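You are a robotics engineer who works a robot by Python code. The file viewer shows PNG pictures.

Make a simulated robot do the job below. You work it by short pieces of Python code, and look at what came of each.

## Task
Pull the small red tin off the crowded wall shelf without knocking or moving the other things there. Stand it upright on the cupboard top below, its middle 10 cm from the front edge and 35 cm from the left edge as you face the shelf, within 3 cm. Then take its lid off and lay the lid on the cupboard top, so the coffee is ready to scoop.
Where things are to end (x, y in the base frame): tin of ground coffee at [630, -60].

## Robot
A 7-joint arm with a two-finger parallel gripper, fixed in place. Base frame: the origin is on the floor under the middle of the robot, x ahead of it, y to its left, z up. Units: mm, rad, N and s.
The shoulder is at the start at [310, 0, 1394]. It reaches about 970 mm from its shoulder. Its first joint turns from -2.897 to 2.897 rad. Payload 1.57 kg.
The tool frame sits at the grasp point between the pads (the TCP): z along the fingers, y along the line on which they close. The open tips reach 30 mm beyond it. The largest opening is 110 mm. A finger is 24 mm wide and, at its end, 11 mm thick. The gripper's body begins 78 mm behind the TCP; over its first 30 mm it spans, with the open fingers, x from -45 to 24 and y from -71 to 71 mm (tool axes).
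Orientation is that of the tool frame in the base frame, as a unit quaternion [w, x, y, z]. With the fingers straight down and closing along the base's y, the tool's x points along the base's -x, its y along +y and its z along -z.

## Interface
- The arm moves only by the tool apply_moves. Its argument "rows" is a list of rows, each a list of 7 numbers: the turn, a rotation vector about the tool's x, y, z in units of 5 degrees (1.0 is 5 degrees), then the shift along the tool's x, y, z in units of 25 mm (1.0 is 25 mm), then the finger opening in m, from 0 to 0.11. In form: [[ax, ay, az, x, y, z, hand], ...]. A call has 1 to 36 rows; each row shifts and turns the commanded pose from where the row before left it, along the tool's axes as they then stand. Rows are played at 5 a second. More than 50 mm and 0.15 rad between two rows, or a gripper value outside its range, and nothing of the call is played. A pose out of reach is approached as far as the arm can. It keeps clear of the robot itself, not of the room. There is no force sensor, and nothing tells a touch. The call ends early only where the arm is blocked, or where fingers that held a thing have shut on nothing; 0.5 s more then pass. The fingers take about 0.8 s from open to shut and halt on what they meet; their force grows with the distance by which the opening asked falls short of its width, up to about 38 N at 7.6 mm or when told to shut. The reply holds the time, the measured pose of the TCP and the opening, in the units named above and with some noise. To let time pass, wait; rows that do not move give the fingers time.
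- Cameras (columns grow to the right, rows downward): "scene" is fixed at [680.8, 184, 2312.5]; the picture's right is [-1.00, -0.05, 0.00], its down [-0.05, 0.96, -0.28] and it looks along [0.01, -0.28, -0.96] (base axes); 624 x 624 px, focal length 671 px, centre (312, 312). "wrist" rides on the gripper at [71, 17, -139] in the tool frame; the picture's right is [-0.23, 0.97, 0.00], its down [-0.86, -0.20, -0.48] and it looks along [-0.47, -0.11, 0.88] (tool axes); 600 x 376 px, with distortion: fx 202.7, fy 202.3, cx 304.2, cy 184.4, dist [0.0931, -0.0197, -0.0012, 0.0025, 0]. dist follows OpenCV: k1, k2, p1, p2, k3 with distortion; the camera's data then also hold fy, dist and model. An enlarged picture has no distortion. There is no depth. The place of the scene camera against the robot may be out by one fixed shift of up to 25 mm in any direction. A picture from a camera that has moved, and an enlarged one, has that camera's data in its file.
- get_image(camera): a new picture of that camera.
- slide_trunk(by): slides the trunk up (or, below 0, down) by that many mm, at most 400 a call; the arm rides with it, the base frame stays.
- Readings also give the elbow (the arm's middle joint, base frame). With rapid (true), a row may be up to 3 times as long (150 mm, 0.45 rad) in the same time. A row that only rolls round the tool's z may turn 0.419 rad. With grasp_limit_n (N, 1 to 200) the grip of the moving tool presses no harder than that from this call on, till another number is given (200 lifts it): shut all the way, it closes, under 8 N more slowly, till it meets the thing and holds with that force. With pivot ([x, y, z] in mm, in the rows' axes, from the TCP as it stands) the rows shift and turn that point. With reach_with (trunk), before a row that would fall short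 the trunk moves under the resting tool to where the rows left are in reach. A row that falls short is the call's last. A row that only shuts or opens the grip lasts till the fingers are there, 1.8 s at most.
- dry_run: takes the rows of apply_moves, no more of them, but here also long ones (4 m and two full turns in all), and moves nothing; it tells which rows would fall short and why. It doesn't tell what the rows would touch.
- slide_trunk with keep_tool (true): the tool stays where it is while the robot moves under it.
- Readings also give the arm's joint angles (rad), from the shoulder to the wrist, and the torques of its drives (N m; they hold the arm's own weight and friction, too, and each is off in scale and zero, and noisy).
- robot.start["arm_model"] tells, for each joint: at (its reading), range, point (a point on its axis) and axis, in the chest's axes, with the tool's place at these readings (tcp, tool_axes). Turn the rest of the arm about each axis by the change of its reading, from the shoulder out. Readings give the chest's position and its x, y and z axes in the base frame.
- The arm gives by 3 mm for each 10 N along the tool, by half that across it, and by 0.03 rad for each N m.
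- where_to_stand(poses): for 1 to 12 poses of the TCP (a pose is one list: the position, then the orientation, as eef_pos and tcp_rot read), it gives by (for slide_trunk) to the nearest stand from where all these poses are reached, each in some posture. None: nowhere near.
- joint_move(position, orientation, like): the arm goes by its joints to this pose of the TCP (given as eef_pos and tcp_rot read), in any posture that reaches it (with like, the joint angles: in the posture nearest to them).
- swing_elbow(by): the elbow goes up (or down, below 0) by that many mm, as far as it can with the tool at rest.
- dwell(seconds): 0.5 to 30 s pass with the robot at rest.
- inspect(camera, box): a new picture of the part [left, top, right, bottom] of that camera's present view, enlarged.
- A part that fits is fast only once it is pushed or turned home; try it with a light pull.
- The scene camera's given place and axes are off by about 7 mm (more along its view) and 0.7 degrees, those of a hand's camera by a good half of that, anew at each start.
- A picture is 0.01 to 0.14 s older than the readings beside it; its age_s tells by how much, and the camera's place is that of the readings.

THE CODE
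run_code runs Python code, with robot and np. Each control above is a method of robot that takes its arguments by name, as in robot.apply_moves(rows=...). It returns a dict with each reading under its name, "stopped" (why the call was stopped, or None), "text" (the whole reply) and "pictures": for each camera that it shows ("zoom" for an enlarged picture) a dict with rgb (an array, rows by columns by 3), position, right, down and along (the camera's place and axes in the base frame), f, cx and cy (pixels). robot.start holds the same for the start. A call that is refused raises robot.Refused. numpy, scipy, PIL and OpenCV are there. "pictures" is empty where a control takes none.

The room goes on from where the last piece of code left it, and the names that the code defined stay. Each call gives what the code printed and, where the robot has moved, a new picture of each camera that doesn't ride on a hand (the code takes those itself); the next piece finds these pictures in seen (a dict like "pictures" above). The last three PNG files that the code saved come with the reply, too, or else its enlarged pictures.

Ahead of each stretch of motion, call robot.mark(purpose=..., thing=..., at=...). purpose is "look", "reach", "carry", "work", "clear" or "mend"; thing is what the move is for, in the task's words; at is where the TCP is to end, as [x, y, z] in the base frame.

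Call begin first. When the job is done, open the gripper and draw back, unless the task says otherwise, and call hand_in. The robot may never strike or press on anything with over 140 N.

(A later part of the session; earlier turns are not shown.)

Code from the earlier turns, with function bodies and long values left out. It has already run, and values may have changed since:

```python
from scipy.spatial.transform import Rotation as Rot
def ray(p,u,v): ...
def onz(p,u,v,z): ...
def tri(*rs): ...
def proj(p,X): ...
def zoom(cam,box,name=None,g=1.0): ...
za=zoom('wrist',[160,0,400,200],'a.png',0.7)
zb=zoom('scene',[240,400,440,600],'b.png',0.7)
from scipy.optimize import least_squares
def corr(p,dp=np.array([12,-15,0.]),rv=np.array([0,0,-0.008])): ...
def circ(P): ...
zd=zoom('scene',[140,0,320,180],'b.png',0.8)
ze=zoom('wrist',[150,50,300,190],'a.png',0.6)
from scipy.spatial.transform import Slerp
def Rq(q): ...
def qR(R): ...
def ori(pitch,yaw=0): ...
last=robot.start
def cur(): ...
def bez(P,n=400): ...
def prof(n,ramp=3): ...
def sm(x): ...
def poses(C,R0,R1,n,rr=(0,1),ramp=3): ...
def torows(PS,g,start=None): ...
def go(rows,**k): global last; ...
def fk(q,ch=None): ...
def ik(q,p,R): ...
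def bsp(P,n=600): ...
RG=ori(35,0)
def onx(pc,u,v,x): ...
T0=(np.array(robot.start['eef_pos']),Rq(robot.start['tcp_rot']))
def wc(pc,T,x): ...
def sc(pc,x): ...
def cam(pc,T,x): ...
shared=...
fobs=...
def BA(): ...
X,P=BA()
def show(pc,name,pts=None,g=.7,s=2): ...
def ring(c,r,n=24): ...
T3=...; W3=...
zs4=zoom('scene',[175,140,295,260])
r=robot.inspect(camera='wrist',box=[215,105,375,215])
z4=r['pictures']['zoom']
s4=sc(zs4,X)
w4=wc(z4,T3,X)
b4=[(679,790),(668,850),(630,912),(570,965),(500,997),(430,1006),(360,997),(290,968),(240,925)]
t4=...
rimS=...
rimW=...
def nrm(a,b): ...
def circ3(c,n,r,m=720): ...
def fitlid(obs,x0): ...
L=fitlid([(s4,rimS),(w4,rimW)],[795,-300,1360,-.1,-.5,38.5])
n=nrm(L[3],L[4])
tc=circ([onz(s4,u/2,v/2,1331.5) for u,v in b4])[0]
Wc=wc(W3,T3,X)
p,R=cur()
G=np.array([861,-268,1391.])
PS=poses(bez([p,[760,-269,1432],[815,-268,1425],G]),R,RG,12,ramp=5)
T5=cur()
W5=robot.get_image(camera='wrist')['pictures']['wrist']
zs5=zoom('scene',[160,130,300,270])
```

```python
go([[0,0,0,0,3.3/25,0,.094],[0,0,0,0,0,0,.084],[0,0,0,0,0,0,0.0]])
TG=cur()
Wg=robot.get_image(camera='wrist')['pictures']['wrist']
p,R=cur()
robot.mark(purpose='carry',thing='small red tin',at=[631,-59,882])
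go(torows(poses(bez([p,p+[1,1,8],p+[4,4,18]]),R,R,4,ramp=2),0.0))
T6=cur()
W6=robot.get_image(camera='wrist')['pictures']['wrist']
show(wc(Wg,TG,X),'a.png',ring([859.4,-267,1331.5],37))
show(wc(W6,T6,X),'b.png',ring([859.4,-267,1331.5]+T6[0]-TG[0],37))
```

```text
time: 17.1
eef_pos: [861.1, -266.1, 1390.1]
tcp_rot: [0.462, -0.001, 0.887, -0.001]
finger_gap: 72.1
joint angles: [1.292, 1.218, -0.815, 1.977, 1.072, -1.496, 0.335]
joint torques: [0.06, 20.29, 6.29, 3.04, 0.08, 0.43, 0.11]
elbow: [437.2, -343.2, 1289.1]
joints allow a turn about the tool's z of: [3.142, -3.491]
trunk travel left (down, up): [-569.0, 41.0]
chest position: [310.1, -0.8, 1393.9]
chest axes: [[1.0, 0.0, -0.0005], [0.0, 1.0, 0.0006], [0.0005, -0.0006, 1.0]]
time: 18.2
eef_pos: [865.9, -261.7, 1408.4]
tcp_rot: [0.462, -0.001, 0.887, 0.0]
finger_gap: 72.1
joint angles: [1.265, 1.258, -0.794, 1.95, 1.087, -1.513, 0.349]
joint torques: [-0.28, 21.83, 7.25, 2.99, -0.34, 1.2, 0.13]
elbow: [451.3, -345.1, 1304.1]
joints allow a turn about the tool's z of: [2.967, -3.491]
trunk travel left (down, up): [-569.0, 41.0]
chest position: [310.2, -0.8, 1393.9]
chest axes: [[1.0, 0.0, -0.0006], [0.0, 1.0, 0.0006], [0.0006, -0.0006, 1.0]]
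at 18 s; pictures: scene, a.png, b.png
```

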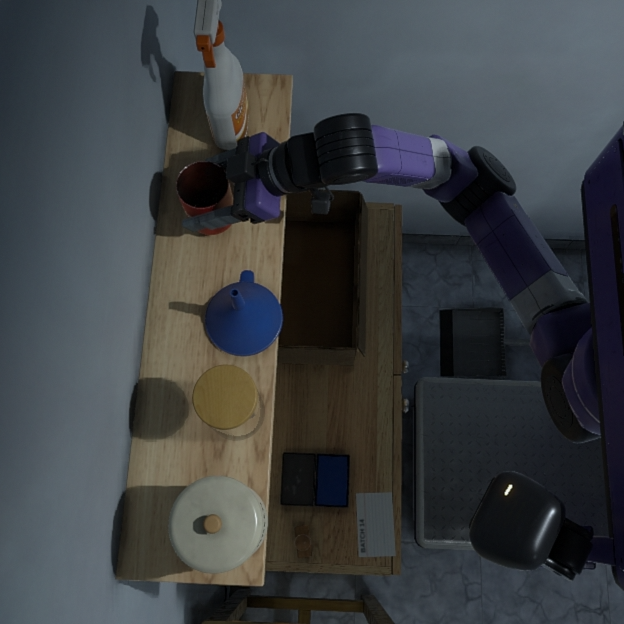

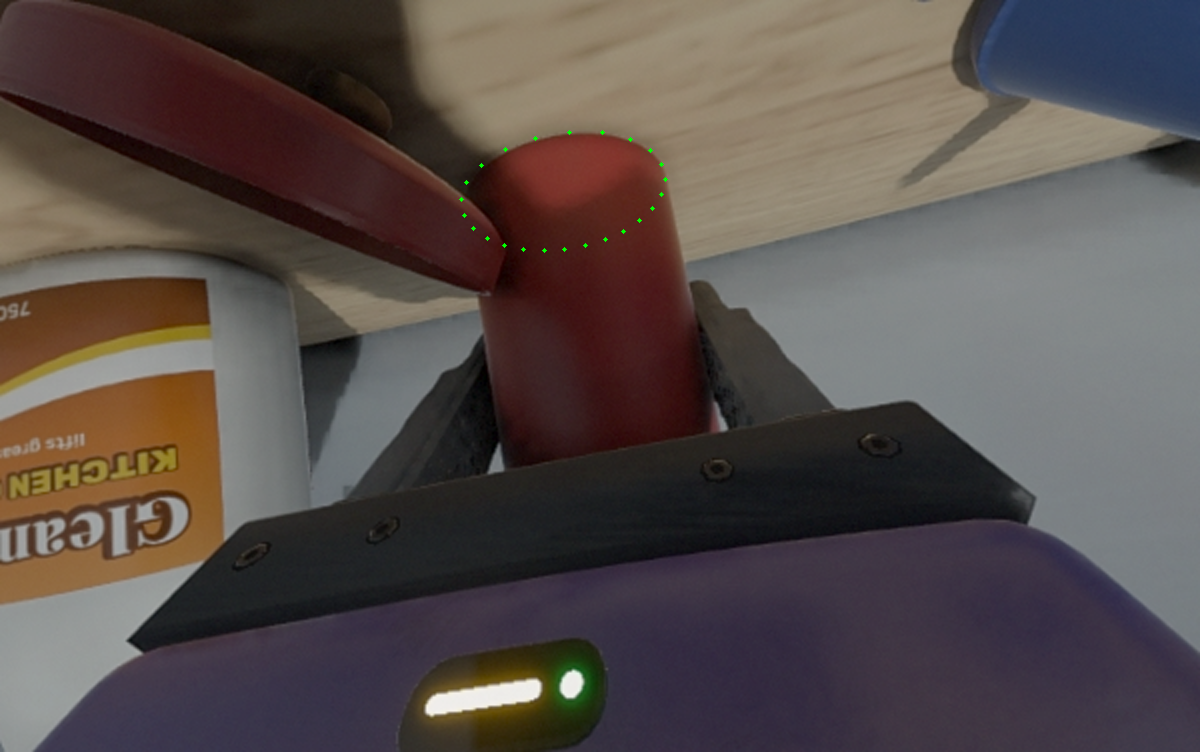

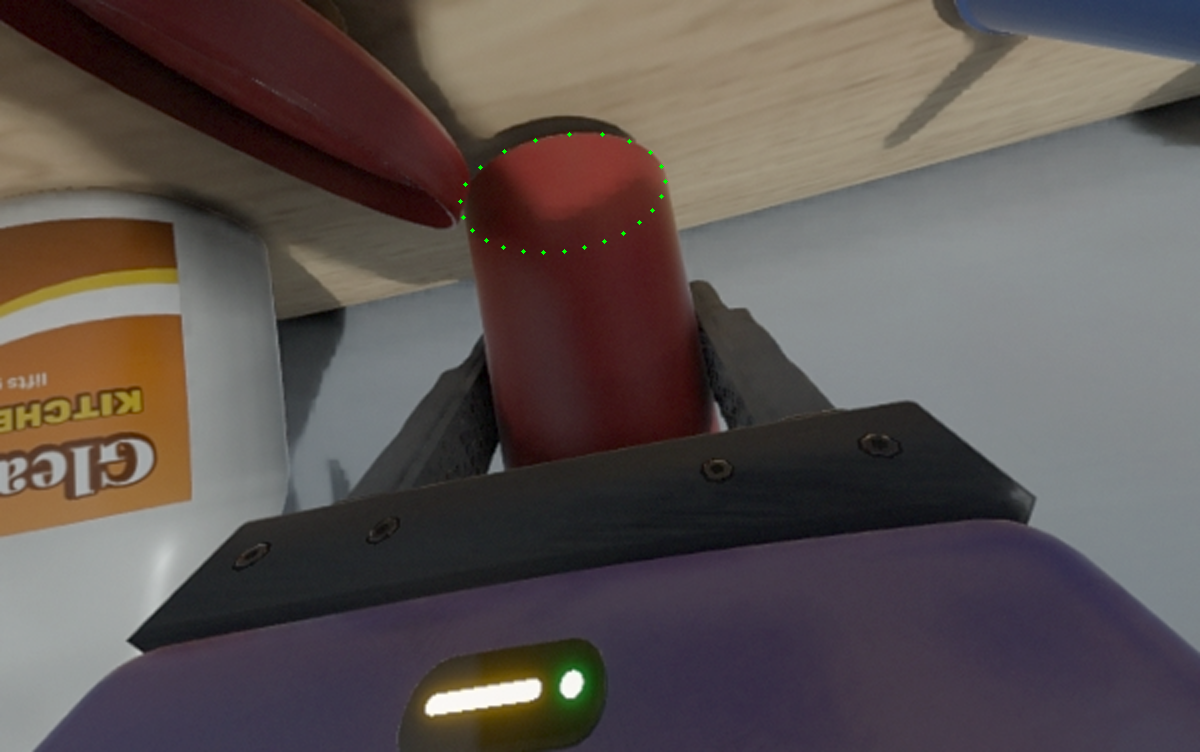

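```python
p,R=cur();RC=TG[1]
H=np.array([636,-57,930.])
C=bsp([p,[872,-255,1472],[770,-255,1472],[672,-272,1462],[678,-286,1180],[720,-210,1095],[735,-45,1078],[650,-53,1000],H])
PS=poses(C,R,RC,36,ramp=4)
rows=torows(PS,0.0)
d=robot.dry_run(rows=rows)['text'];print(d)
cl=[np.hypot(max(0,751-(a[0]+38)),max(0,a[2]-59-1331,1305-(a[2]+40))) for a in C if a[0]<800]
Q=np.r_[circ3(L[:3],n,39,60),circ3(L[:3]-11*n,n,39,60)]
cl2=[np.hypot(np.maximum(0,np.linalg.norm(Q[:,:2]-a[:2]+[2,0],axis=1)-37.2),np.maximum(0,a[2]-59-Q[:,2])).min() for a in C]
print('clear',min(cl),min(cl2),np.argmin(cl2),min(cl2[60:]), max(np.linalg.norm(r[3:6])*25 for r in rows))
if d.startswith('every') and min(cl)>22 and min(cl2)>5:
    go(rows)
    T7=cur()
    W7=robot.get_image(camera='wrist')['pictures']['wrist']
    show(wc(W7,T7,X),'a.png',[P[k] for k in ['boxc','fflap']])
    zs7=zoom('scene',[260,320,420,480]);show(sc(zs7,X),'b.png',None,s=2,g=.6)
    zs8=zoom('scene',[205,135,309,239]);show(sc(zs8,X),'c.png',circ3(L[:3],n,L[5],36),s=2,g=.6)
```

```text
every row is in reach
clear 35.27748641215984 7.791147746269388 0 29.78433343086514 28.725196336162334
time: 26.4
eef_pos: [635.4, -57.3, 930.1]
tcp_rot: [0.461, -0.002, 0.887, 0.0]
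finger_gap: 72.1
joint angles: [1.358, -0.777, -0.372, 2.344, 0.635, -1.206, -1.26]
joint torques: [-0.21, -5.76, -4.53, 9.39, 1.25, 0.21, 0.14]
elbow: [272.6, 239.2, 1098.3]
joints allow a turn about the tool's z of: [5.585, -5.585]
trunk travel left (down, up): [-569.0, 41.0]
chest position: [309.7, 2.1, 1393.3]
chest axes: [[1.0, 0.0, -0.0003], [0.0, 1.0, -0.0005], [0.0003, 0.0005, 1.0]]
at 26 s; pictures: scene, a.png, b.png, c.png
```

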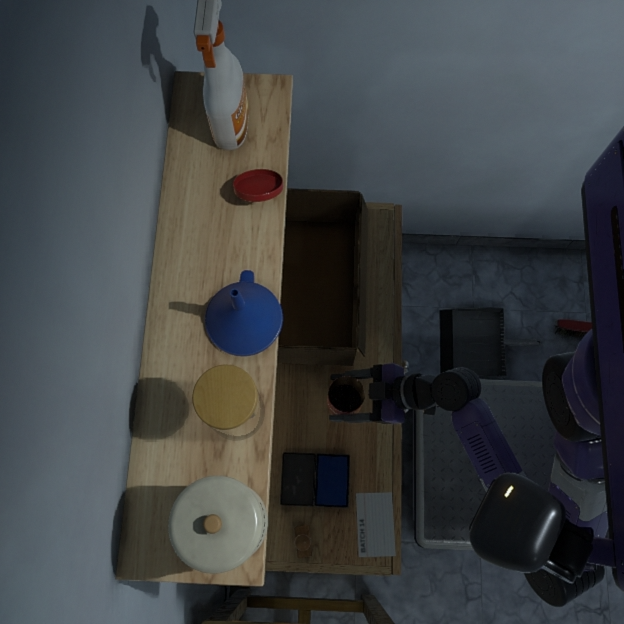

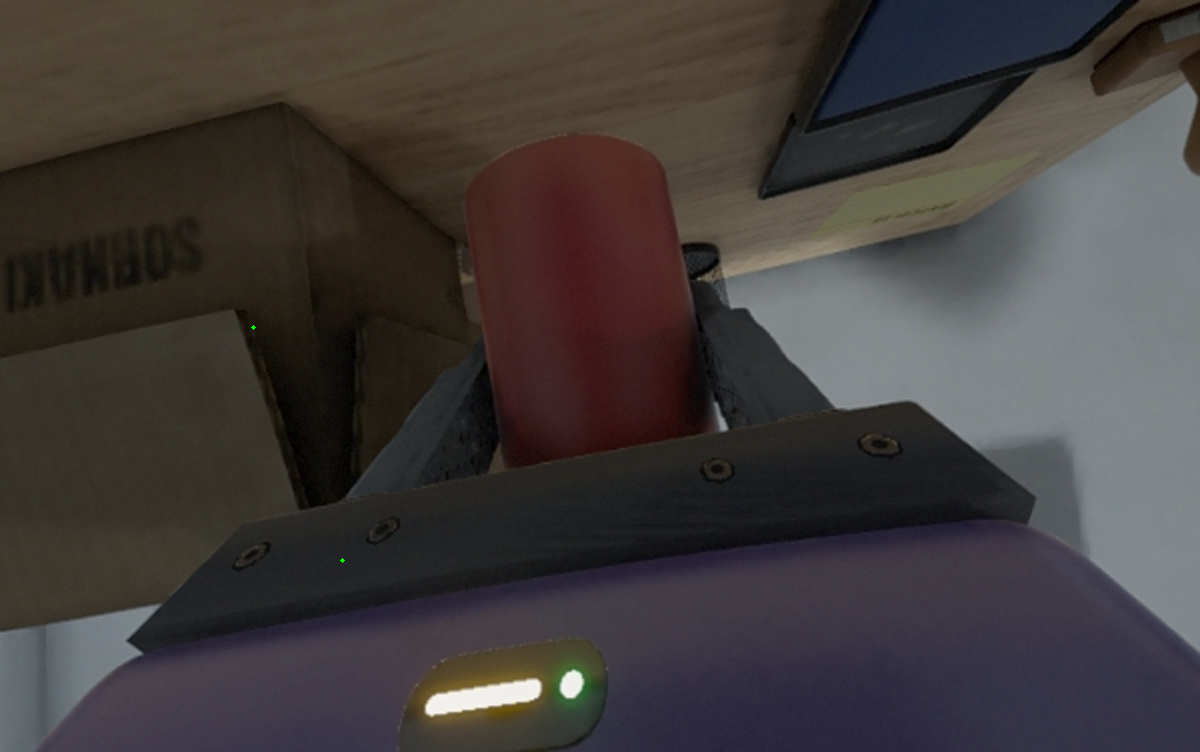

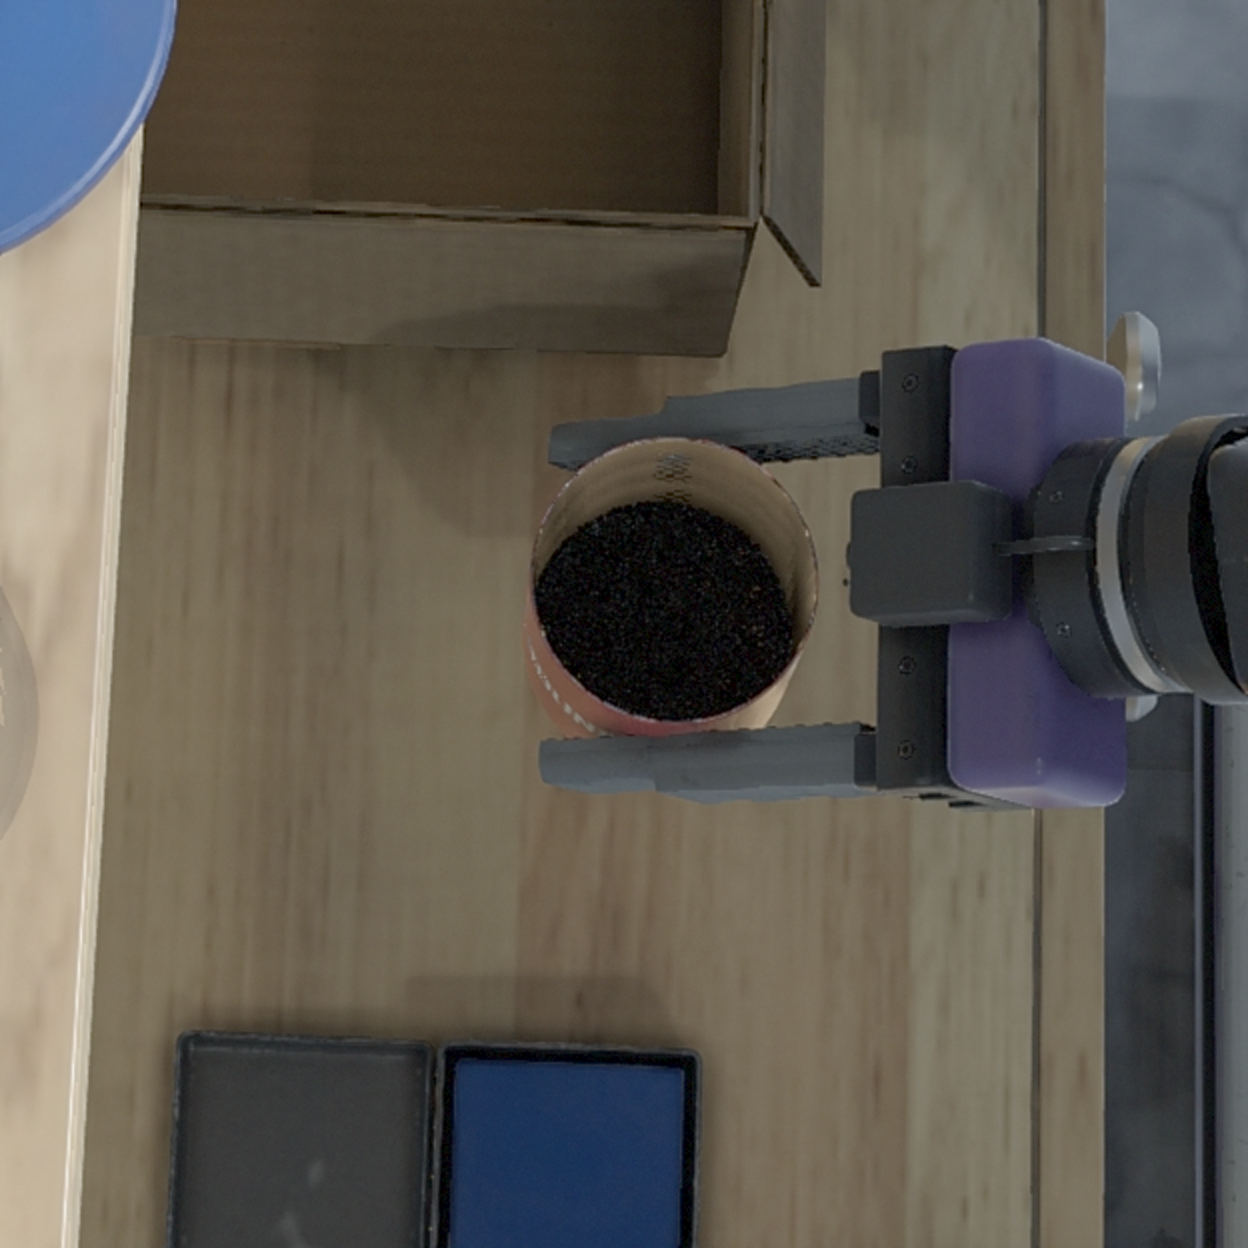

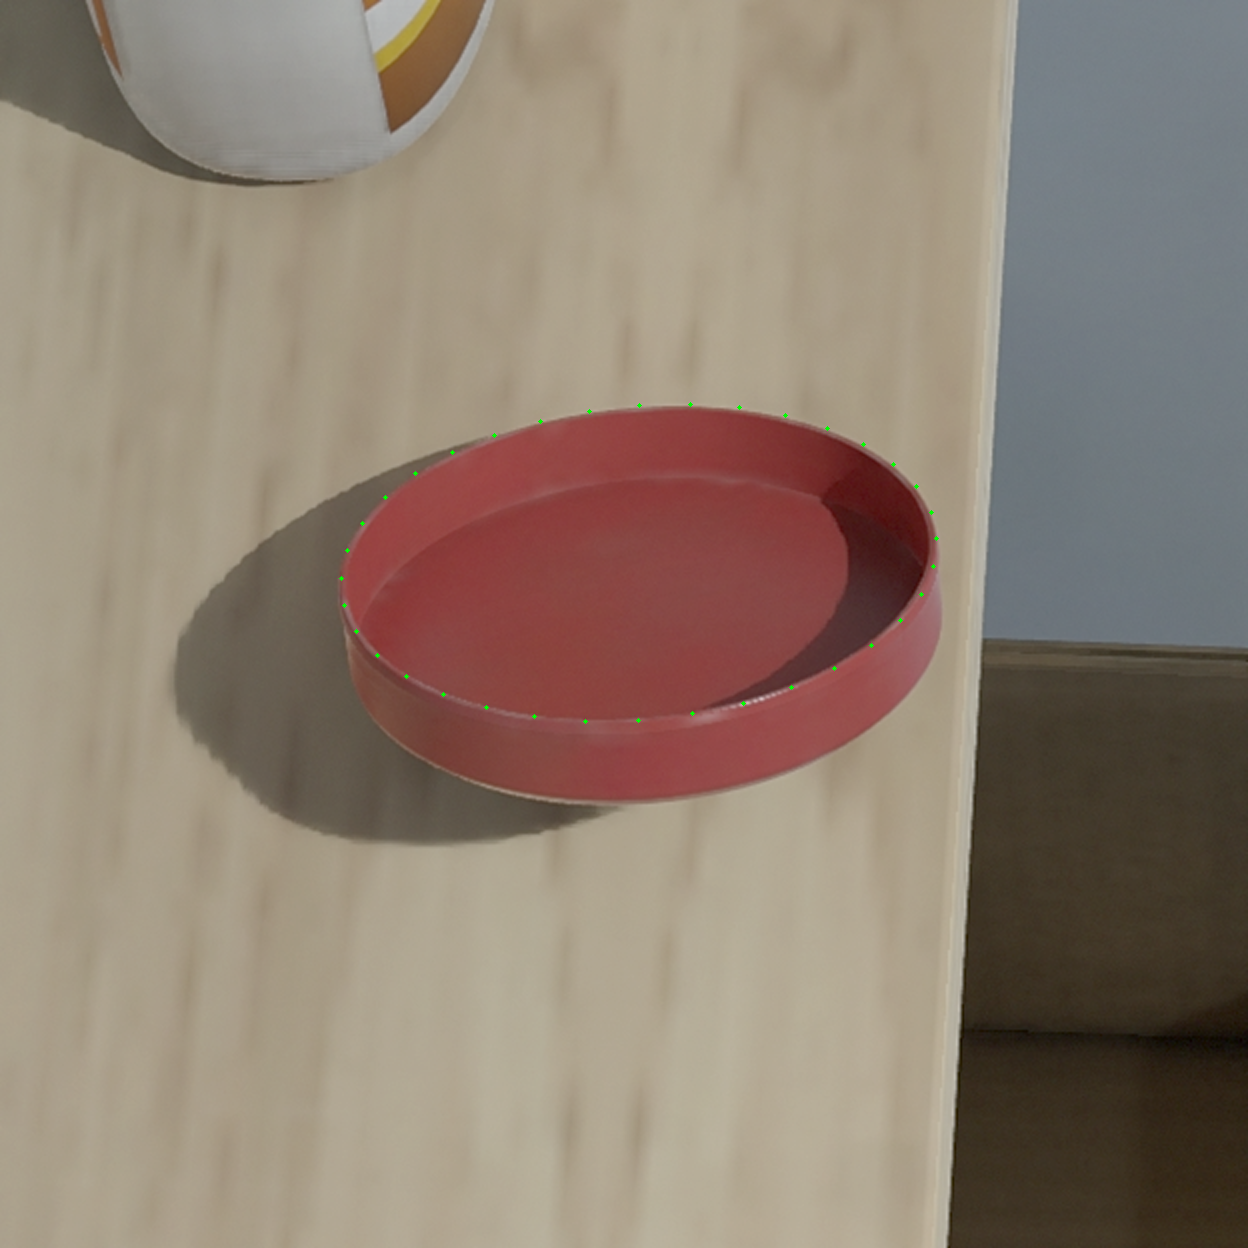

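```python
shared['boxfoot']=[(W7,T7,142,51,.8),(zs7,None,362.5,177.5,1.5),(ze,T0,271,95,1.5)]
shared['fflap']+=[(W7,T7,120,155,1.2),(zs7,None,408,143.5,1.5)]
shared['sflap']=[(W7,T7,182,158,1.2),(zs7,None,365.5,166,3),(ze,T0,257,98,2)]
shared['ycard1']=[(W7,T7,1042/2,151/2,1),(za,T0,456,228,1.2)]
shared['ycard2']=[(W7,T7,813/2,236/2,1),(za,T0,383,282,1.2)]
fobs+=[(zs7,None,T7,-1,-1,72.1,275,232,1.5),(zs7,None,T7,-1,1,72.1,270.5,370.5,1.5)]
extra=[lambda x,P:[P[k][2]-P['c1'][2] for k in['boxfoot','ycard1','ycard2']]]
X2,P2=BA()
zt=P2['boxfoot'][2]
s7=sc(zs7,X2)
for nm,a in [('front seam',(1037,600)),('door front',(1105,600)),('pad corner',(702,1050)),('pad c2',(178,1032))]:print(nm,onz(s7,a[0]/2,a[1]/2,zt))
print('left edge',onz(sc(zb,X2),474,546,zt),onz(sc(zb,X2),80,532,zt))
```

```text
cost 31.562308118391506 46
[  7.975 -11.203 -19.898  -0.003  -0.004  -0.009  -5.025   3.62    7.722
   0.003  -0.      0.001   0.942  29.8    11.563]
[2.385 4.735 2.223 0.003 0.002 0.003 0.664 0.459 1.35  0.002 0.002 0.003
 0.318 1.135 0.237]
knob [ 875.853 -265.954 1442.382] [1.2 0.4 0.7]
spout [ 804.336 -100.379 1454.595] [1.2 1.2 1. ]
shelfc [ 752.725  267.456 1332.673] [1.5 2.  2.3]
tab [ 806.254 -177.508 1331.611] [1.3 0.9 1.7]
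boxc [ 618.507 -147.392  980.582] [1.3 3.2 7.7]
fflap [ 595.546 -149.193  902.26 ] [1.2 0.9 1.1]
seam [ 525.026 -129.626  821.592] [1.5 1.4 2.3]
c1 [603.162 128.824 821.547] [1.3 1.  1.3]
c2 [527.537 124.058 821.585] [1.3 1.1 1.6]
c3 [594.119 255.442 821.542] [1.3 1.1 1.6]
boxfoot [ 616.551 -146.412  821.808] [1.3 0.9 1.2]
sflap [ 619.608 -131.689  901.816] [1.5 1.1 1.2]
ycard1 [821.449 255.139 821.362] [2.  1.8 1.4]
ycard2 [882.901 126.061 821.42 ] [2.4 1.6 1.4]
front seam [526.504 -79.646 821.808]
door front [507.327 -80.423 821.808]
pad corner [617.907  48.921 821.808]
pad c2 [762.504  49.945 821.808]
left edge [526.181 287.16  821.808] [784.925 289.285 821.808]
at 26 s; pictures: none, as the robot has not moved
```

```python
X=X2;P=P2
p,R=cur();E=np.array([630.5,-60,879.5])
robot.mark(purpose='carry',thing='small red tin',at=E.tolist())
PS=[(p+(E-p)*s,RC) for s in [.08,.26,.48,.68,.83,.92,.97,1]]
go(torows(PS,0.0))
T8=cur()
W8=robot.get_image(camera='wrist')['pictures']['wrist']
show(wc(W8,T8,X),'a.png',np.r_[ring([T8[0][0]-1.7,T8[0][1],821.5],37),[P['boxfoot']]])
def redm(pc):
    a=pc['rgb'].astype(float);return (a[...,0]>1.6*a[...,1])&(a[...,0]>25)
for w in[Wg,W7,W8]:
    m=redm(w);print([int(np.argmax(m[40:,u])+40) for u in[270,280,290,300,310]],[(int(np.where(m[v,225:380])[0].max()+225)) for v in[100,130,200]])
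```

```text
time: 28.3
eef_pos: [631.7, -60.1, 880.8]
tcp_rot: [0.461, 0.002, 0.887, -0.002]
finger_gap: 72.1
joint angles: [1.351, -0.757, -0.323, 2.201, 0.714, -1.117, -1.365]
joint torques: [-0.58, -5.65, -3.99, 7.84, 0.59, -0.12, 0.11]
elbow: [267.3, 233.6, 1093.0]
joints allow a turn about the tool's z of: [5.585, -5.934]
trunk travel left (down, up): [-569.0, 41.0]
chest position: [309.6, 2.2, 1393.0]
chest axes: [[1.0, 0.0, -0.0003], [0.0, 1.0, -0.0005], [0.0003, 0.0005, 1.0]]
[69, 67, 67, 67, 69] [333, 339, 342]
[70, 68, 67, 68, 70] [335, 340, 333]
[69, 67, 66, 67, 69] [334, 341, 338]
at 28 s; pictures: scene, a.png
```

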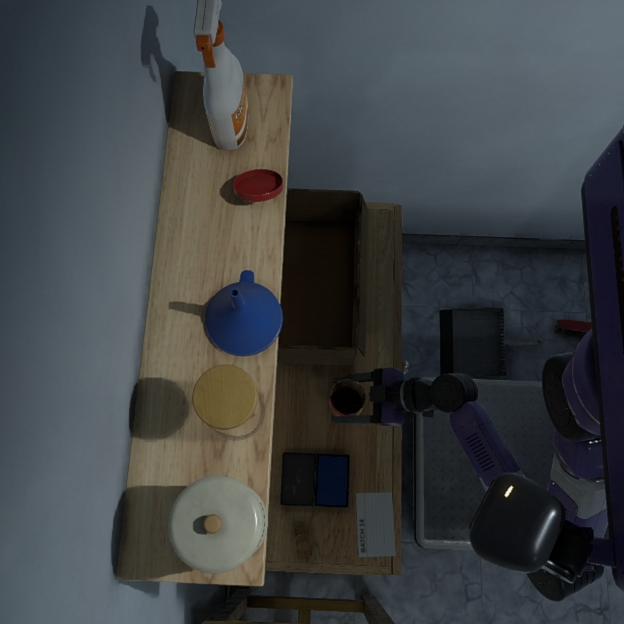

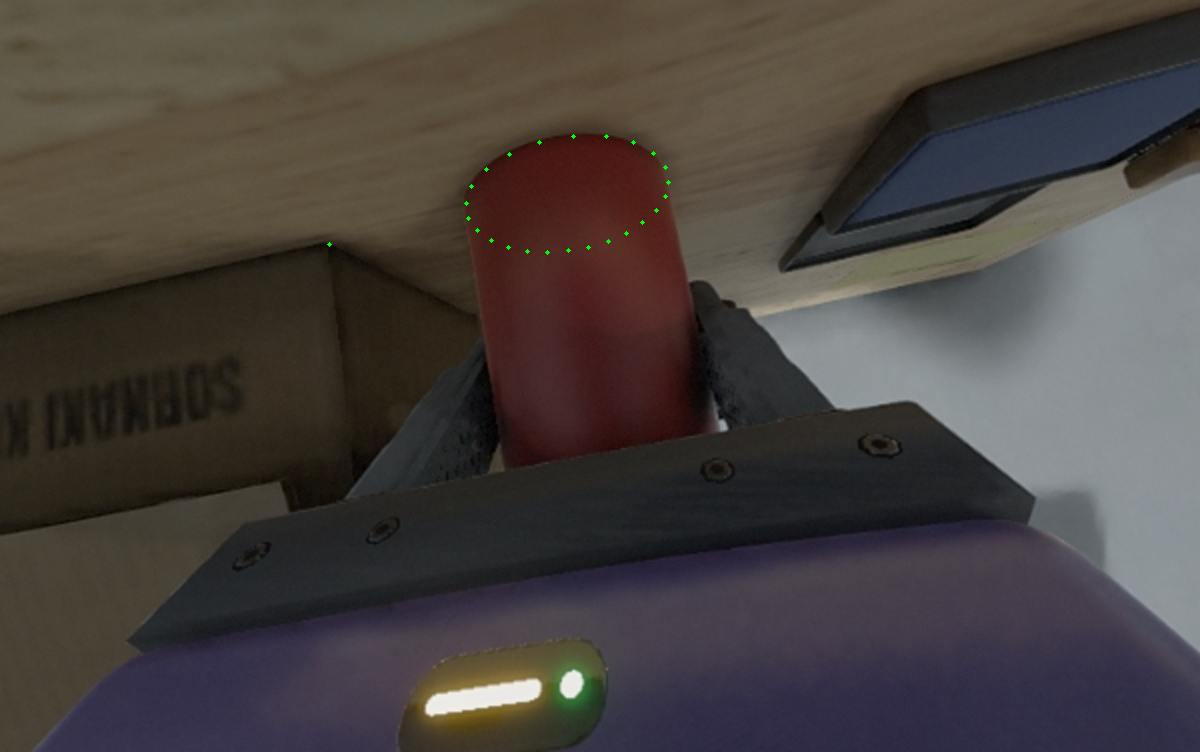

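```python
sd=sc(zd,X)
print('bottle foot',onz(sd,305,520,1331.5),onz(sd,373,420,1331.5))
for z in[1550,1580,1600,1620]:print(z,onz(sd,217,167,z),onz(sd,243,233,z-50))
print('shoulder',onz(sd,275,398,1440),onz(sd,357,260,1470))
s4=sc(zs4,X);w4=wc(z4,T3,X)
rim5=[(12,88),(100,112),(200,152),(300,198),(400,245),(495,292),(400,264),(300,229),(200,190),(100,143)]
L=fitlid([(s4,rimS),(w4,rimW[:-3]),(wc(W5,T5,X),rim5)],L)
n=nrm(L[3],L[4]);LC=L[:3]-5.5*n;yawL=np.degrees(np.arctan2(n[1],n[0]));print(LC,n,yawL)
RL=ori(75,yawL);zL=RL.apply([0,0,1]);GL=LC-18*zL;preL=GL-55*zL;print(GL,preL,GL-243*zL)
def multi(C,keys,n,ramp=3):
    Ls=np.r_[0,np.cumsum(np.linalg.norm(np.diff(C,axis=0),axis=1))];Ls/=Ls[-1]
    from scipy.interpolate import PchipInterpolator as PI
    k=np.array(keys,float);f=PI(k[:,0],k[:,1:])
    return [(np.array([np.interp(a,Ls,C[:,j]) for j in range(3)]),ori(*f(a))) for a in prof(n,ramp)]
def sim(PS,step=2):
    q=np.array(last['joint angles'])
    for i,(a,b) in enumerate(PS):
        q=ik(q,a,b)
        if i%step==0 or i==len(PS)-1:print(i+1,a.round(),q.round(2),fk(q)[2][3].round())
p,R=cur()
C=bsp([p,[622,-60,990],[665,-90,1090],[665,-270,1230],[665,-290,1450],preL+[-15,3,25],preL])
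PS=multi(C,[(0,35,0),(.06,37,0),(.3,70,-8),(.6,72,-45),(.92,75,yawL),(1,75,yawL)],30,4)
rows=torows(PS+[(GL,RL)],.096)
print(robot.dry_run(rows=rows)['text'],max(np.linalg.norm(r[:3])*5 for r in rows),max(np.linalg.norm(r[3:6])*25 for r in rows[:-1]))
sim(PS)
```

```text
bottle foot [ 850.981 -382.052 1331.5  ] [ 823.011 -436.249 1331.5  ]
1550 [ 858.924 -404.427 1550.   ] [ 857.249 -412.565 1500.   ]
1580 [ 852.05  -381.108 1580.   ] [ 850.873 -390.409 1530.   ]
1600 [ 847.468 -365.562 1600.   ] [ 846.622 -375.638 1550.   ]
1620 [ 842.885 -350.016 1620.   ] [ 842.37  -360.868 1570.   ]
shoulder [ 849.697 -376.422 1440.   ] [ 815.449 -423.485 1470.   ]
[ 795.376 -313.095 1359.329    0.064   -0.603   38.334] 2.0252291027458504
[ 795.074 -310.26  1354.625] [ 0.055 -0.515  0.855] -83.9228141976201
[ 794.581 -305.627 1372.012] [ 793.074 -291.472 1425.138] [ 787.923 -243.088 1606.732]
would fall short: row 6, 7, 8, 9, 10, 11, 12, 13, 14, 15, 16, 17, 18, 19, 20, 21, 22, 23, 24, 25, 26, 27, 28, 29, 30, 31 (row 6: joint 4 at its end (1 is at the shoulder); short by 11.0 mm and 0.035 rad; another posture of the arm reaches the last pose; with reach_with the robot looks for a place from which the rows are in reach) 7.3841032113498 28.842294118122286
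1 [631. -60. 885.] [ 1.35 -0.75 -0.33  2.21  0.71 -1.13 -1.35] [ 271.  232. 1091.]
3 [629. -60. 915.] [ 1.36 -0.77 -0.35  2.31  0.64 -1.2  -1.27] [ 272.  237. 1094.]
5 [629. -63. 970.] [ 1.39 -0.74 -0.5   2.5   0.37 -1.41 -1.05] [ 287.  232. 1089.]
7 [ 639.  -71. 1026.] [ 1.51 -0.49 -0.93  2.61 -0.04 -1.84 -0.7 ] [ 331.  161. 1046.]
9 [ 656.  -94. 1076.] [ 2.24 -0.42 -1.76  2.55 -0.33 -2.24 -0.68] [ 439.  103. 1048.]
11 [ 663. -132. 1119.] [ 2.61 -0.56 -2.05  2.5  -0.53 -2.36 -0.83] [ 513.   82. 1079.]
13 [ 665. -175. 1156.] [ 2.82 -0.68 -2.2   2.45 -0.71 -2.4  -0.89] [ 564.   52. 1112.]
15 [ 665. -218. 1195.] [ 2.98 -0.81 -2.3   2.38 -0.87 -2.39 -0.88] [ 603.   20. 1148.]
17 [ 665. -251. 1242.] [ 3.1  -0.94 -2.4   2.29 -1.04 -2.39 -0.83] [ 635.  -11. 1191.]
19 [ 665. -272. 1296.] [ 3.18 -1.08 -2.5   2.18 -1.2  -2.4  -0.76] [ 659.  -37. 1239.]
21 [ 665. -281. 1353.] [ 3.23 -1.21 -2.58  2.06 -1.36 -2.41 -0.63] [ 675.  -54. 1290.]
23 [ 674. -286. 1409.] [ 3.27 -1.35 -2.64  1.9  -1.46 -2.41 -0.45] [ 684.  -65. 1342.]
25 [ 711. -289. 1449.] [ 3.26 -1.46 -2.65  1.68 -1.44 -2.4  -0.18] [ 688.  -63. 1385.]
27 [ 765. -289. 1445.] [ 3.22 -1.49 -2.61  1.5  -1.33 -2.33  0.05] [ 690.  -50. 1397.]
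29 [ 791. -291. 1429.] [ 3.21 -1.48 -2.58  1.44 -1.28 -2.28  0.14] [ 690.  -45. 1392.]
30 [ 793. -291. 1425.] [ 3.21 -1.48 -2.57  1.44 -1.28 -2.27  0.15] [ 690.  -44. 1390.]
at 28 s; pictures: scene
```

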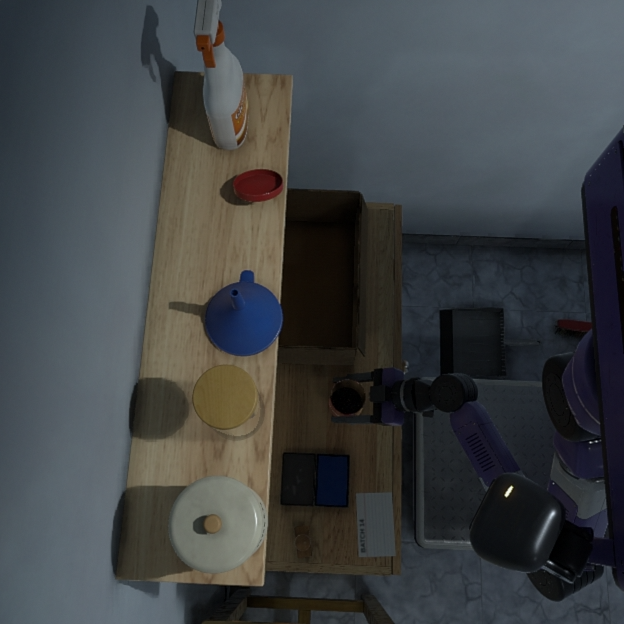

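```python
p,R=cur()
def upath(k1,k2,n=32):
    C=bsp([p,[624,-60,965],[690,-60,1015],[715,-130,1060],[695,-285,1140],[655,-290,1300],[660,-290,1455],preL+[-15,3,25],preL])
    return multi(C,[(0,35,0),(k1,35,0),(k2,58,-30),(.95,75,yawL),(1,75,yawL)],n,3)
LP=np.array([735,-28,821.5+(GL[2]-1331.5)])
def dpath(n=30,ramp=3):
    C=bsp([GL,GL+[0,8,45],[650,-285,1420],[645,-200,1200],[700,-60,1050],LP+[0,0,110],LP])
    return multi(C,[(0,75,yawL),(1,75,yawL)],n,ramp)
for k1,k2 in[(.35,.7),(.45,.72),(.55,.75)]:
    PS=upath(k1,k2)
    rows=torows(PS+[(GL,RL)],.096)
    print(k1,k2,robot.dry_run(rows=rows)['text'],max(np.linalg.norm(r[:3])*5 for r in rows),max(np.linalg.norm(r[3:6])*25 for r in rows[:-1]))
    print('   ',robot.dry_run(rows=torows(upath(k1,k2,22)+[(GL,RL)]+dpath(12,1),.096))['text'])
sim(upath(.45,.72)+[(GL,RL)]+dpath())
```

```text
0.35 0.7 would fall short: row 27, 28, 29, 30, 31, 32 (row 27: the arm would meet the robot's body; short by 12.0 mm and 0.07 rad; another posture of the arm reaches the last pose; with reach_with the robot looks for a place from which the rows are in reach) 10.427877520203106 28.46929595410949
    would fall short: row 18, 19, 20, 21, 22 (row 18: the arm would meet the robot's body; short by 4.0 mm and 0.017 rad; another posture of the arm reaches the last pose; with reach_with the robot looks for a place from which the rows are in reach)
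0.45 0.72 would fall short: row 27, 28, 29, 30, 31, 32 (row 27: the arm would meet the robot's body; short by 10.0 mm and 0.052 rad; another posture of the arm reaches the last pose; with reach_with the robot looks for a place from which the rows are in reach) 11.305161577370221 28.469295954109498
    would fall short: row 18, 19, 20, 21, 22 (row 18: the arm would meet the robot's body; short by 4.0 mm and 0.017 rad; another posture of the arm reaches the last pose; with reach_with the robot looks for a place from which the rows are in reach)
0.55 0.75 would fall short: row 27, 28, 29, 30, 31, 32 (row 27: the arm would meet the robot's body; short by 5.0 mm and 0.035 rad; another posture of the arm reaches the last pose; with reach_with the robot looks for a place from which the rows are in reach) 12.956498395159734 28.469295954109498
    would fall short: row 19, 20, 21, 22 (row 19: the arm would meet the robot's body; short by 37.0 mm and 0.209 rad; another posture of the arm reaches the last pose; with reach_with the robot looks for a place from which the rows are in reach)
1 [631. -60. 886.] [ 1.35 -0.75 -0.33  2.21  0.71 -1.13 -1.35] [ 271.  232. 1091.]
3 [631. -60. 926.] [ 1.36 -0.77 -0.35  2.33  0.66 -1.21 -1.27] [ 271.  239. 1096.]
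5 [647. -60. 980.] [ 1.38 -0.75 -0.46  2.46  0.54 -1.3  -1.13] [ 282.  236. 1092.]
7 [ 687.  -71. 1017.] [ 1.45 -0.64 -0.66  2.49  0.4  -1.38 -0.96] [ 309.  205. 1069.]
9 [ 707. -113. 1049.] [ 1.56 -0.44 -0.8   2.48  0.4  -1.51 -0.8 ] [ 336.  139. 1037.]
11 [ 709. -163. 1076.] [ 1.67 -0.22 -0.87  2.46  0.5  -1.61 -0.65] [ 345.   58. 1016.]
13 [ 704. -213. 1103.] [ 1.73  0.   -0.9   2.42  0.65 -1.64 -0.51] [ 336.  -28. 1012.]
15 [ 696. -257. 1138.] [ 1.74  0.21 -0.87  2.39  0.8  -1.65 -0.37] [ 321. -108. 1026.]
17 [ 683. -283. 1186.] [ 1.68  0.44 -0.81  2.41  0.86 -1.74 -0.12] [ 317. -187. 1060.]
19 [ 670. -288. 1241.] [ 1.56  0.69 -0.74  2.44  0.9  -1.94  0.24] [ 338. -265. 1119.]
21 [ 661. -289. 1297.] [ 1.42  0.95 -0.65  2.4   1.01 -2.18  0.59] [ 382. -320. 1196.]
23 [ 657. -290. 1354.] [ 1.28  1.16 -0.57  2.28  1.12 -2.39  0.89] [ 432. -341. 1270.]
25 [ 662. -290. 1411.] [ 1.14  1.34 -0.52  2.07  1.15 -2.6   1.24] [ 486. -335. 1338.]
27 [ 699. -289. 1451.] [ 1.    1.47 -0.53  1.77  1.07 -2.68  1.51] [ 532. -312. 1388.]
29 [ 755. -289. 1448.] [ 0.92  1.53 -0.6   1.53  0.97 -2.59  1.58] [ 558. -291. 1408.]
31 [ 790. -291. 1430.] [ 0.9   1.53 -0.66  1.44  0.92 -2.5   1.55] [ 567. -284. 1407.]
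33 [ 795. -306. 1372.] [ 0.94  1.42 -0.71  1.51  0.88 -2.43  1.53] [ 554. -294. 1365.]
35 [ 790. -302. 1392.] [ 0.93  1.45 -0.69  1.5   0.9  -2.46  1.54] [ 557. -292. 1378.]
37 [ 746. -294. 1417.] [ 0.96  1.45 -0.61  1.62  0.96 -2.59  1.6 ] [ 548. -299. 1378.]
39 [ 690. -286. 1412.] [ 0.98  1.37 -0.52  1.82  1.04 -2.74  1.7 ] [ 538. -305. 1350.]
41 [ 657. -267. 1371.] [ 0.96  1.23 -0.47  2.01  1.08 -2.84  1.8 ] [ 536. -294. 1298.]
43 [ 648. -246. 1319.] [ 0.96  1.09 -0.51  2.15  1.05 -2.84  1.85] [ 527. -279. 1247.]
45 [ 648. -224. 1266.] [ 0.99  0.97 -0.61  2.24  0.97 -2.79  1.86] [ 510. -265. 1204.]
47 [ 652. -197. 1216.] [ 1.02  0.86 -0.75  2.3   0.87 -2.72  1.87] [ 493. -248. 1167.]
49 [ 660. -166. 1168.] [ 1.04  0.78 -0.89  2.32  0.75 -2.64  1.89] [ 480. -229. 1138.]
51 [ 672. -130. 1125.] [ 1.03  0.71 -1.03  2.3   0.64 -2.56  1.92] [ 473. -207. 1116.]
53 [ 688.  -94. 1084.] [ 1.    0.65 -1.14  2.25  0.54 -2.47  1.95] [ 471. -186. 1100.]
55 [ 705.  -61. 1041.] [ 0.96  0.61 -1.23  2.17  0.45 -2.37  1.98] [ 469. -166. 1088.]
57 [724. -38. 992.] [ 0.94  0.57 -1.3   2.05  0.37 -2.24  1.99] [ 466. -151. 1079.]
59 [732. -30. 936.] [ 0.97  0.52 -1.38  1.93  0.3  -2.09  1.97] [ 452. -141. 1067.]
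61 [735. -28. 883.] [ 1.01  0.48 -1.45  1.82  0.24 -1.96  1.96] [ 437. -132. 1057.]
63 [735. -28. 862.] [ 1.03  0.46 -1.48  1.78  0.23 -1.9   1.95] [ 432. -128. 1054.]
at 28 s; pictures: scene
```

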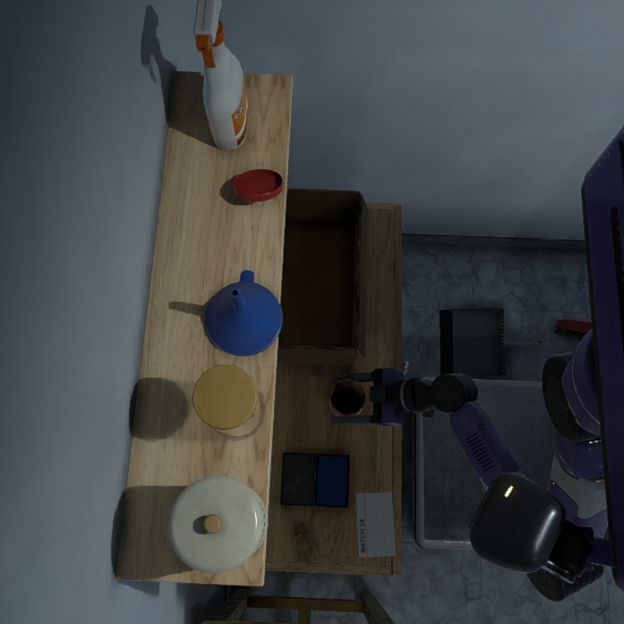

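```python
def lidgrasp(yaw,pitch):
    y=np.array([-np.sin(np.radians(yaw)),np.cos(np.radians(yaw)),0]);y[2]=-(n[:2]@y[:2])/n[2];y/=np.linalg.norm(y)
    z=ori(pitch,yaw).apply([0,0,1]);z-=y*(z@y);z/=np.linalg.norm(z)
    return Rot.from_matrix(np.c_[np.cross(y,z),y,z])
def up2(RL,GL,k1,k2,n_=32):
    preL=GL-42*RL.apply([0,0,1])
    C=bsp([p,[624,-60,965],[690,-60,1015],[715,-130,1060],[695,-290,1140],[655,-305,1300],[665,-305,1425],preL+[-14,1,14],preL])
    return poses(C,R,RL,n_,rr=(k1,k2))
def down2(RL,GL,R2,n_=30,ramp=3):
    LP=np.array([735,-28,821.5+(GL[2]-1331.5)])
    C=bsp([GL,GL+[-5,3,35],[655,-295,1405],[650,-220,1200],[700,-60,1050],LP+[0,0,110],LP])
    return poses(C,RL,R2,n_,rr=(.2,.85),ramp=ramp)
for yaw,pitch in[(-84,88),(-84,75),(-72,85),(-72,75),(-62,85),(-62,75)]:
    RL=lidgrasp(yaw,pitch);GL=LC-20*RL.apply([0,0,1])
    low=min((GL+RL.apply([[a,b,30] for a in(-12,12) for b in(-58,58)]))[:,2])
    print(yaw,pitch,RL.apply([0,0,1]),'low',round(low,1),(GL-243*RL.apply([0,0,1])).round())
    print('   ',robot.dry_run(rows=torows(up2(RL,GL,.45,1.0,22)+[(GL,RL)]+down2(RL,GL,RL,12,1),.096))['text'])
```

```text
-84 88 [ 0.003 -0.035 -0.999] low 1344.2 [ 794. -301. 1617.]
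    every row is in reach
-84 75 [ 0.026 -0.257 -0.966] low 1341.8 [ 788. -243. 1609.]
    every row is in reach
-72 85 [ 0.145 -0.045 -0.988] low 1336.5 [ 757. -298. 1615.]
    every row is in reach
-72 75 [ 0.195 -0.211 -0.958] low 1334.7 [ 744. -255. 1607.]
    every row is in reach
-62 85 [ 0.236  0.024 -0.971] low 1331.1 [ 733. -317. 1610.]
    every row is in reach
-62 75 [ 0.312 -0.134 -0.94 ] low 1329.3 [ 713. -275. 1602.]
    every row is in reach
at 28 s; pictures: scene
```

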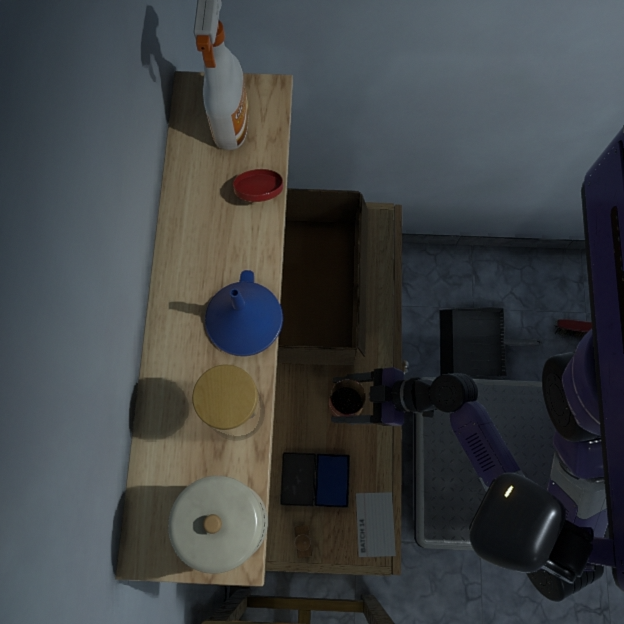

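```python
def hand_pts(g):
    h=g/2;pts=[]
    for s in(-1,1):
        for z in np.linspace(30,-78,13):
            for x in(-12,0,12):
                for y in(h,h+(11 if z>5 else 17)):pts.append([x,s*y,z])
    for z in(-78,-108,-140):
        for x in(-26,0,24):
            for y in np.linspace(-1,1,9):pts.append([x,y*max(58,h+16),z])
        for y in(-20,20):pts.append([-45,y,z])
    for a in(-20,20):
        for b in(-20,20):
            for c in(-25,15):pts.append([71+a,17+b,-139+c])
    for z in(-180,-215,-243,-275,-300):
        for a in np.linspace(0,6.28,12):pts.append([68*np.cos(a),68*np.sin(a),z])
    return np.array(pts,float)
def dbox(Q,lo,hi): return np.linalg.norm(np.maximum(0,np.maximum(np.array(lo)-Q,Q-np.array(hi))),axis=1).min()
def dcyl(Q,c,r,z0,z1): return np.hypot(np.maximum(0,np.linalg.norm(Q[:,:2]-c,axis=1)-r),np.maximum(0,np.maximum(z0-Q[:,2],Q[:,2]-z1))).min()
LQ=np.r_[circ3(L[:3],n,39,60),circ3(L[:3]-11*n,n,39,60),circ3(L[:3]-30*n,n,6,12)]
def clear(PS,g,held=None):
    HP=hand_pts(g)
    if held is not None:HP=np.r_[HP,held]
    out={}
    PS=[cur()]+list(PS)
    for i in range(1,len(PS)):
      sl=Slerp([0,1],Rot.concatenate([PS[i-1][1],PS[i][1]]))
      for t in(.33,.66,1):
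        Q=PS[i-1][0]*(1-t)+PS[i][0]*t+sl(t).apply(HP)
        d=dict(shelf=dbox(Q,[751,-520,1305],[960,275,1331.5]),box=dbox(Q,[594,-520,820],[900,-131,982]),tin=dcyl(Q,[630,-60],37.2,820,915),funnel=min(dcyl(Q,[805,-102],64,1331,1370),dcyl(Q,[805,-102],35,1331,1456)),spray=dbox(Q,[815,-490,1331],[885,-360,1620]),cup=dcyl(Q,[860,2],42,820,925),pad=dbox(Q,[617,48,820],[763,160,836]),jar=dcyl(Q,[812,15],52,1331,1500))
        if held is None:d['lid']=np.linalg.norm(Q[:,None]-LQ[None],axis=2).min()
        for k,v in d.items():
            if k not in out or v<out[k][0]:out[k]=(round(float(v),1),i)
    return out
RL=lidgrasp(-81,76);zL=RL.apply([0,0,1]);GL=LC-17*zL;preL=GL-40*zL+[0,-6,0]
p,R=cur()
C=bsp([p,[624,-60,970],[690,-58,1025],[715,-120,1075],[695,-290,1140],[655,-305,1300],[660,-305,1425],preL+[-16,0,14],preL])
PSu=poses(C,R,RL,35,rr=(.42,1.0),ramp=4)
rowsu=torows(PSu,[.092]*7+[.1]*28)
print(robot.dry_run(rows=rowsu)['text'],max(np.linalg.norm(r[:3])*5 for r in rowsu),max(np.linalg.norm(r[3:6])*25 for r in rowsu))
print(clear(PSu,92),clear(PSu+[(GL,RL)],100),GL,preL)
```

```text
every row is in reach 7.297038557562326 25.941642695839047
{'shelf': (31.6, 26), 'box': (7.9, 2), 'tin': (8.8, 1), 'funnel': (68.9, 35), 'spray': (35.4, 35), 'cup': (136.3, 9), 'pad': (54.6, 1), 'jar': (142.9, 35), 'lid': (13.5, 34)} {'shelf': (8.6, 36), 'box': (3.9, 2), 'tin': (12.8, 1), 'funnel': (49.4, 36), 'spray': (32.0, 36), 'cup': (135.9, 9), 'pad': (50.9, 1), 'jar': (138.1, 36), 'lid': (11.3, 36)} [ 793.927 -306.276 1371.112] [ 791.229 -302.901 1409.904]
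at 28 s; pictures: scene
```

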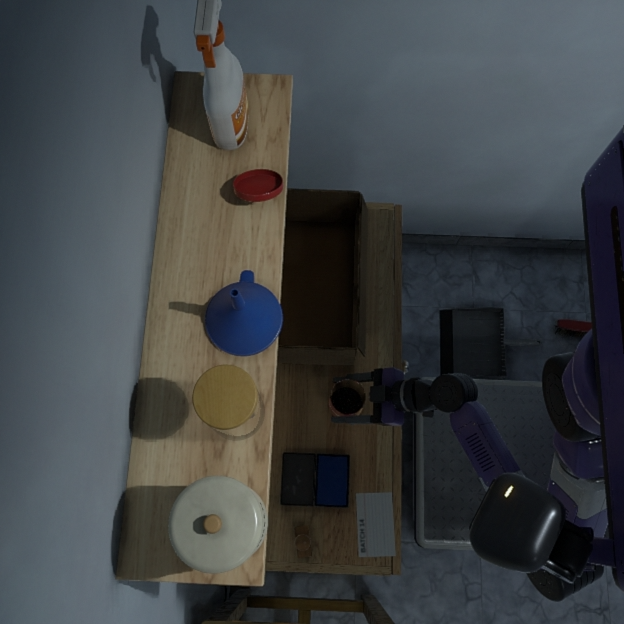

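```python
robot.mark(purpose='clear',thing='small red tin',at=PSu[6][0].round().tolist())
go([[0,0,0,0,0,0,.090]])
W9=robot.get_image(camera='wrist')['pictures']['wrist']
m=redm(W9);e=[int(np.argmax(m[40:,u])+40) for u in[270,280,290,300,310]];print(e)
if abs(e[2]-66)<5 and last['finger_gap']>86:
    rowsu=torows(PSu,[.090]*11+[.1]*24,start=(E,RC))
    go(rowsu[:7])
    robot.mark(purpose='mend',thing='lid of the red tin',at=GL.round().tolist())
    if not last['stopped']: go(rowsu[7:])
T10=cur()
W10=robot.get_image(camera='wrist')['pictures']['wrist']
show(wc(W10,T10,X),'a.png',circ3(L[:3],n,L[5],36))
zs10=zoom('scene',[260,320,420,480]);show(sc(zs10,X),'b.png',ring([630,-60,914.5],37),s=1,g=.6)
```

```text
time: 29.1
eef_pos: [630.2, -60.6, 880.7]
tcp_rot: [0.461, 0.001, 0.887, -0.002]
finger_gap: 90.1
joint angles: [1.351, -0.757, -0.323, 2.197, 0.714, -1.115, -1.365]
joint torques: [-0.65, -6.5, -4.04, 9.12, 1.11, 0.19, 0.07]
elbow: [267.3, 233.6, 1093.0]
joints allow a turn about the tool's z of: [5.585, -5.934]
trunk travel left (down, up): [-569.0, 41.0]
chest position: [309.6, 2.2, 1392.9]
chest axes: [[1.0, 0.0, -0.0003], [0.0, 1.0, -0.0005], [0.0003, 0.0005, 1.0]]
[71, 69, 68, 68, 70]
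time: 30.9
eef_pos: [662.1, -59.0, 1004.0]
tcp_rot: [0.459, 0.002, 0.888, -0.002]
finger_gap: 90.1
joint angles: [1.415, -0.735, -0.565, 2.513, 0.445, -1.347, -1.056]
joint torques: [-0.94, -5.99, -4.69, 9.1, 1.05, 0.47, 0.06]
elbow: [293.9, 231.2, 1089.4]
joints allow a turn about the tool's z of: [5.236, -4.887]
trunk travel left (down, up): [-569.0, 41.0]
chest position: [309.7, 2.2, 1392.8]
chest axes: [[1.0, 0.0001, -0.0004], [-0.0001, 1.0, -0.0005], [0.0004, 0.0005, 1.0]]
time: 37.7
eef_pos: [788.5, -302.4, 1412.3]
tcp_rot: [0.101, 0.647, 0.753, -0.067]
finger_gap: 99.9
joint angles: [1.236, 1.913, -1.265, 1.491, 1.646, -1.894, 1.7]
joint torques: [-1.0, 22.58, 8.09, -1.14, -0.18, -0.24, 0.08]
elbow: [465.0, -325.4, 1532.5]
joints allow a turn about the tool's z of: [1.222, -4.712]
trunk travel left (down, up): [-569.0, 41.0]
chest position: [310.4, -0.0, 1392.5]
chest axes: [[1.0, 0.0, -0.0006], [0.0, 1.0, 0.0006], [0.0006, -0.0006, 1.0]]
at 38 s; pictures: scene, a.png, b.png
```

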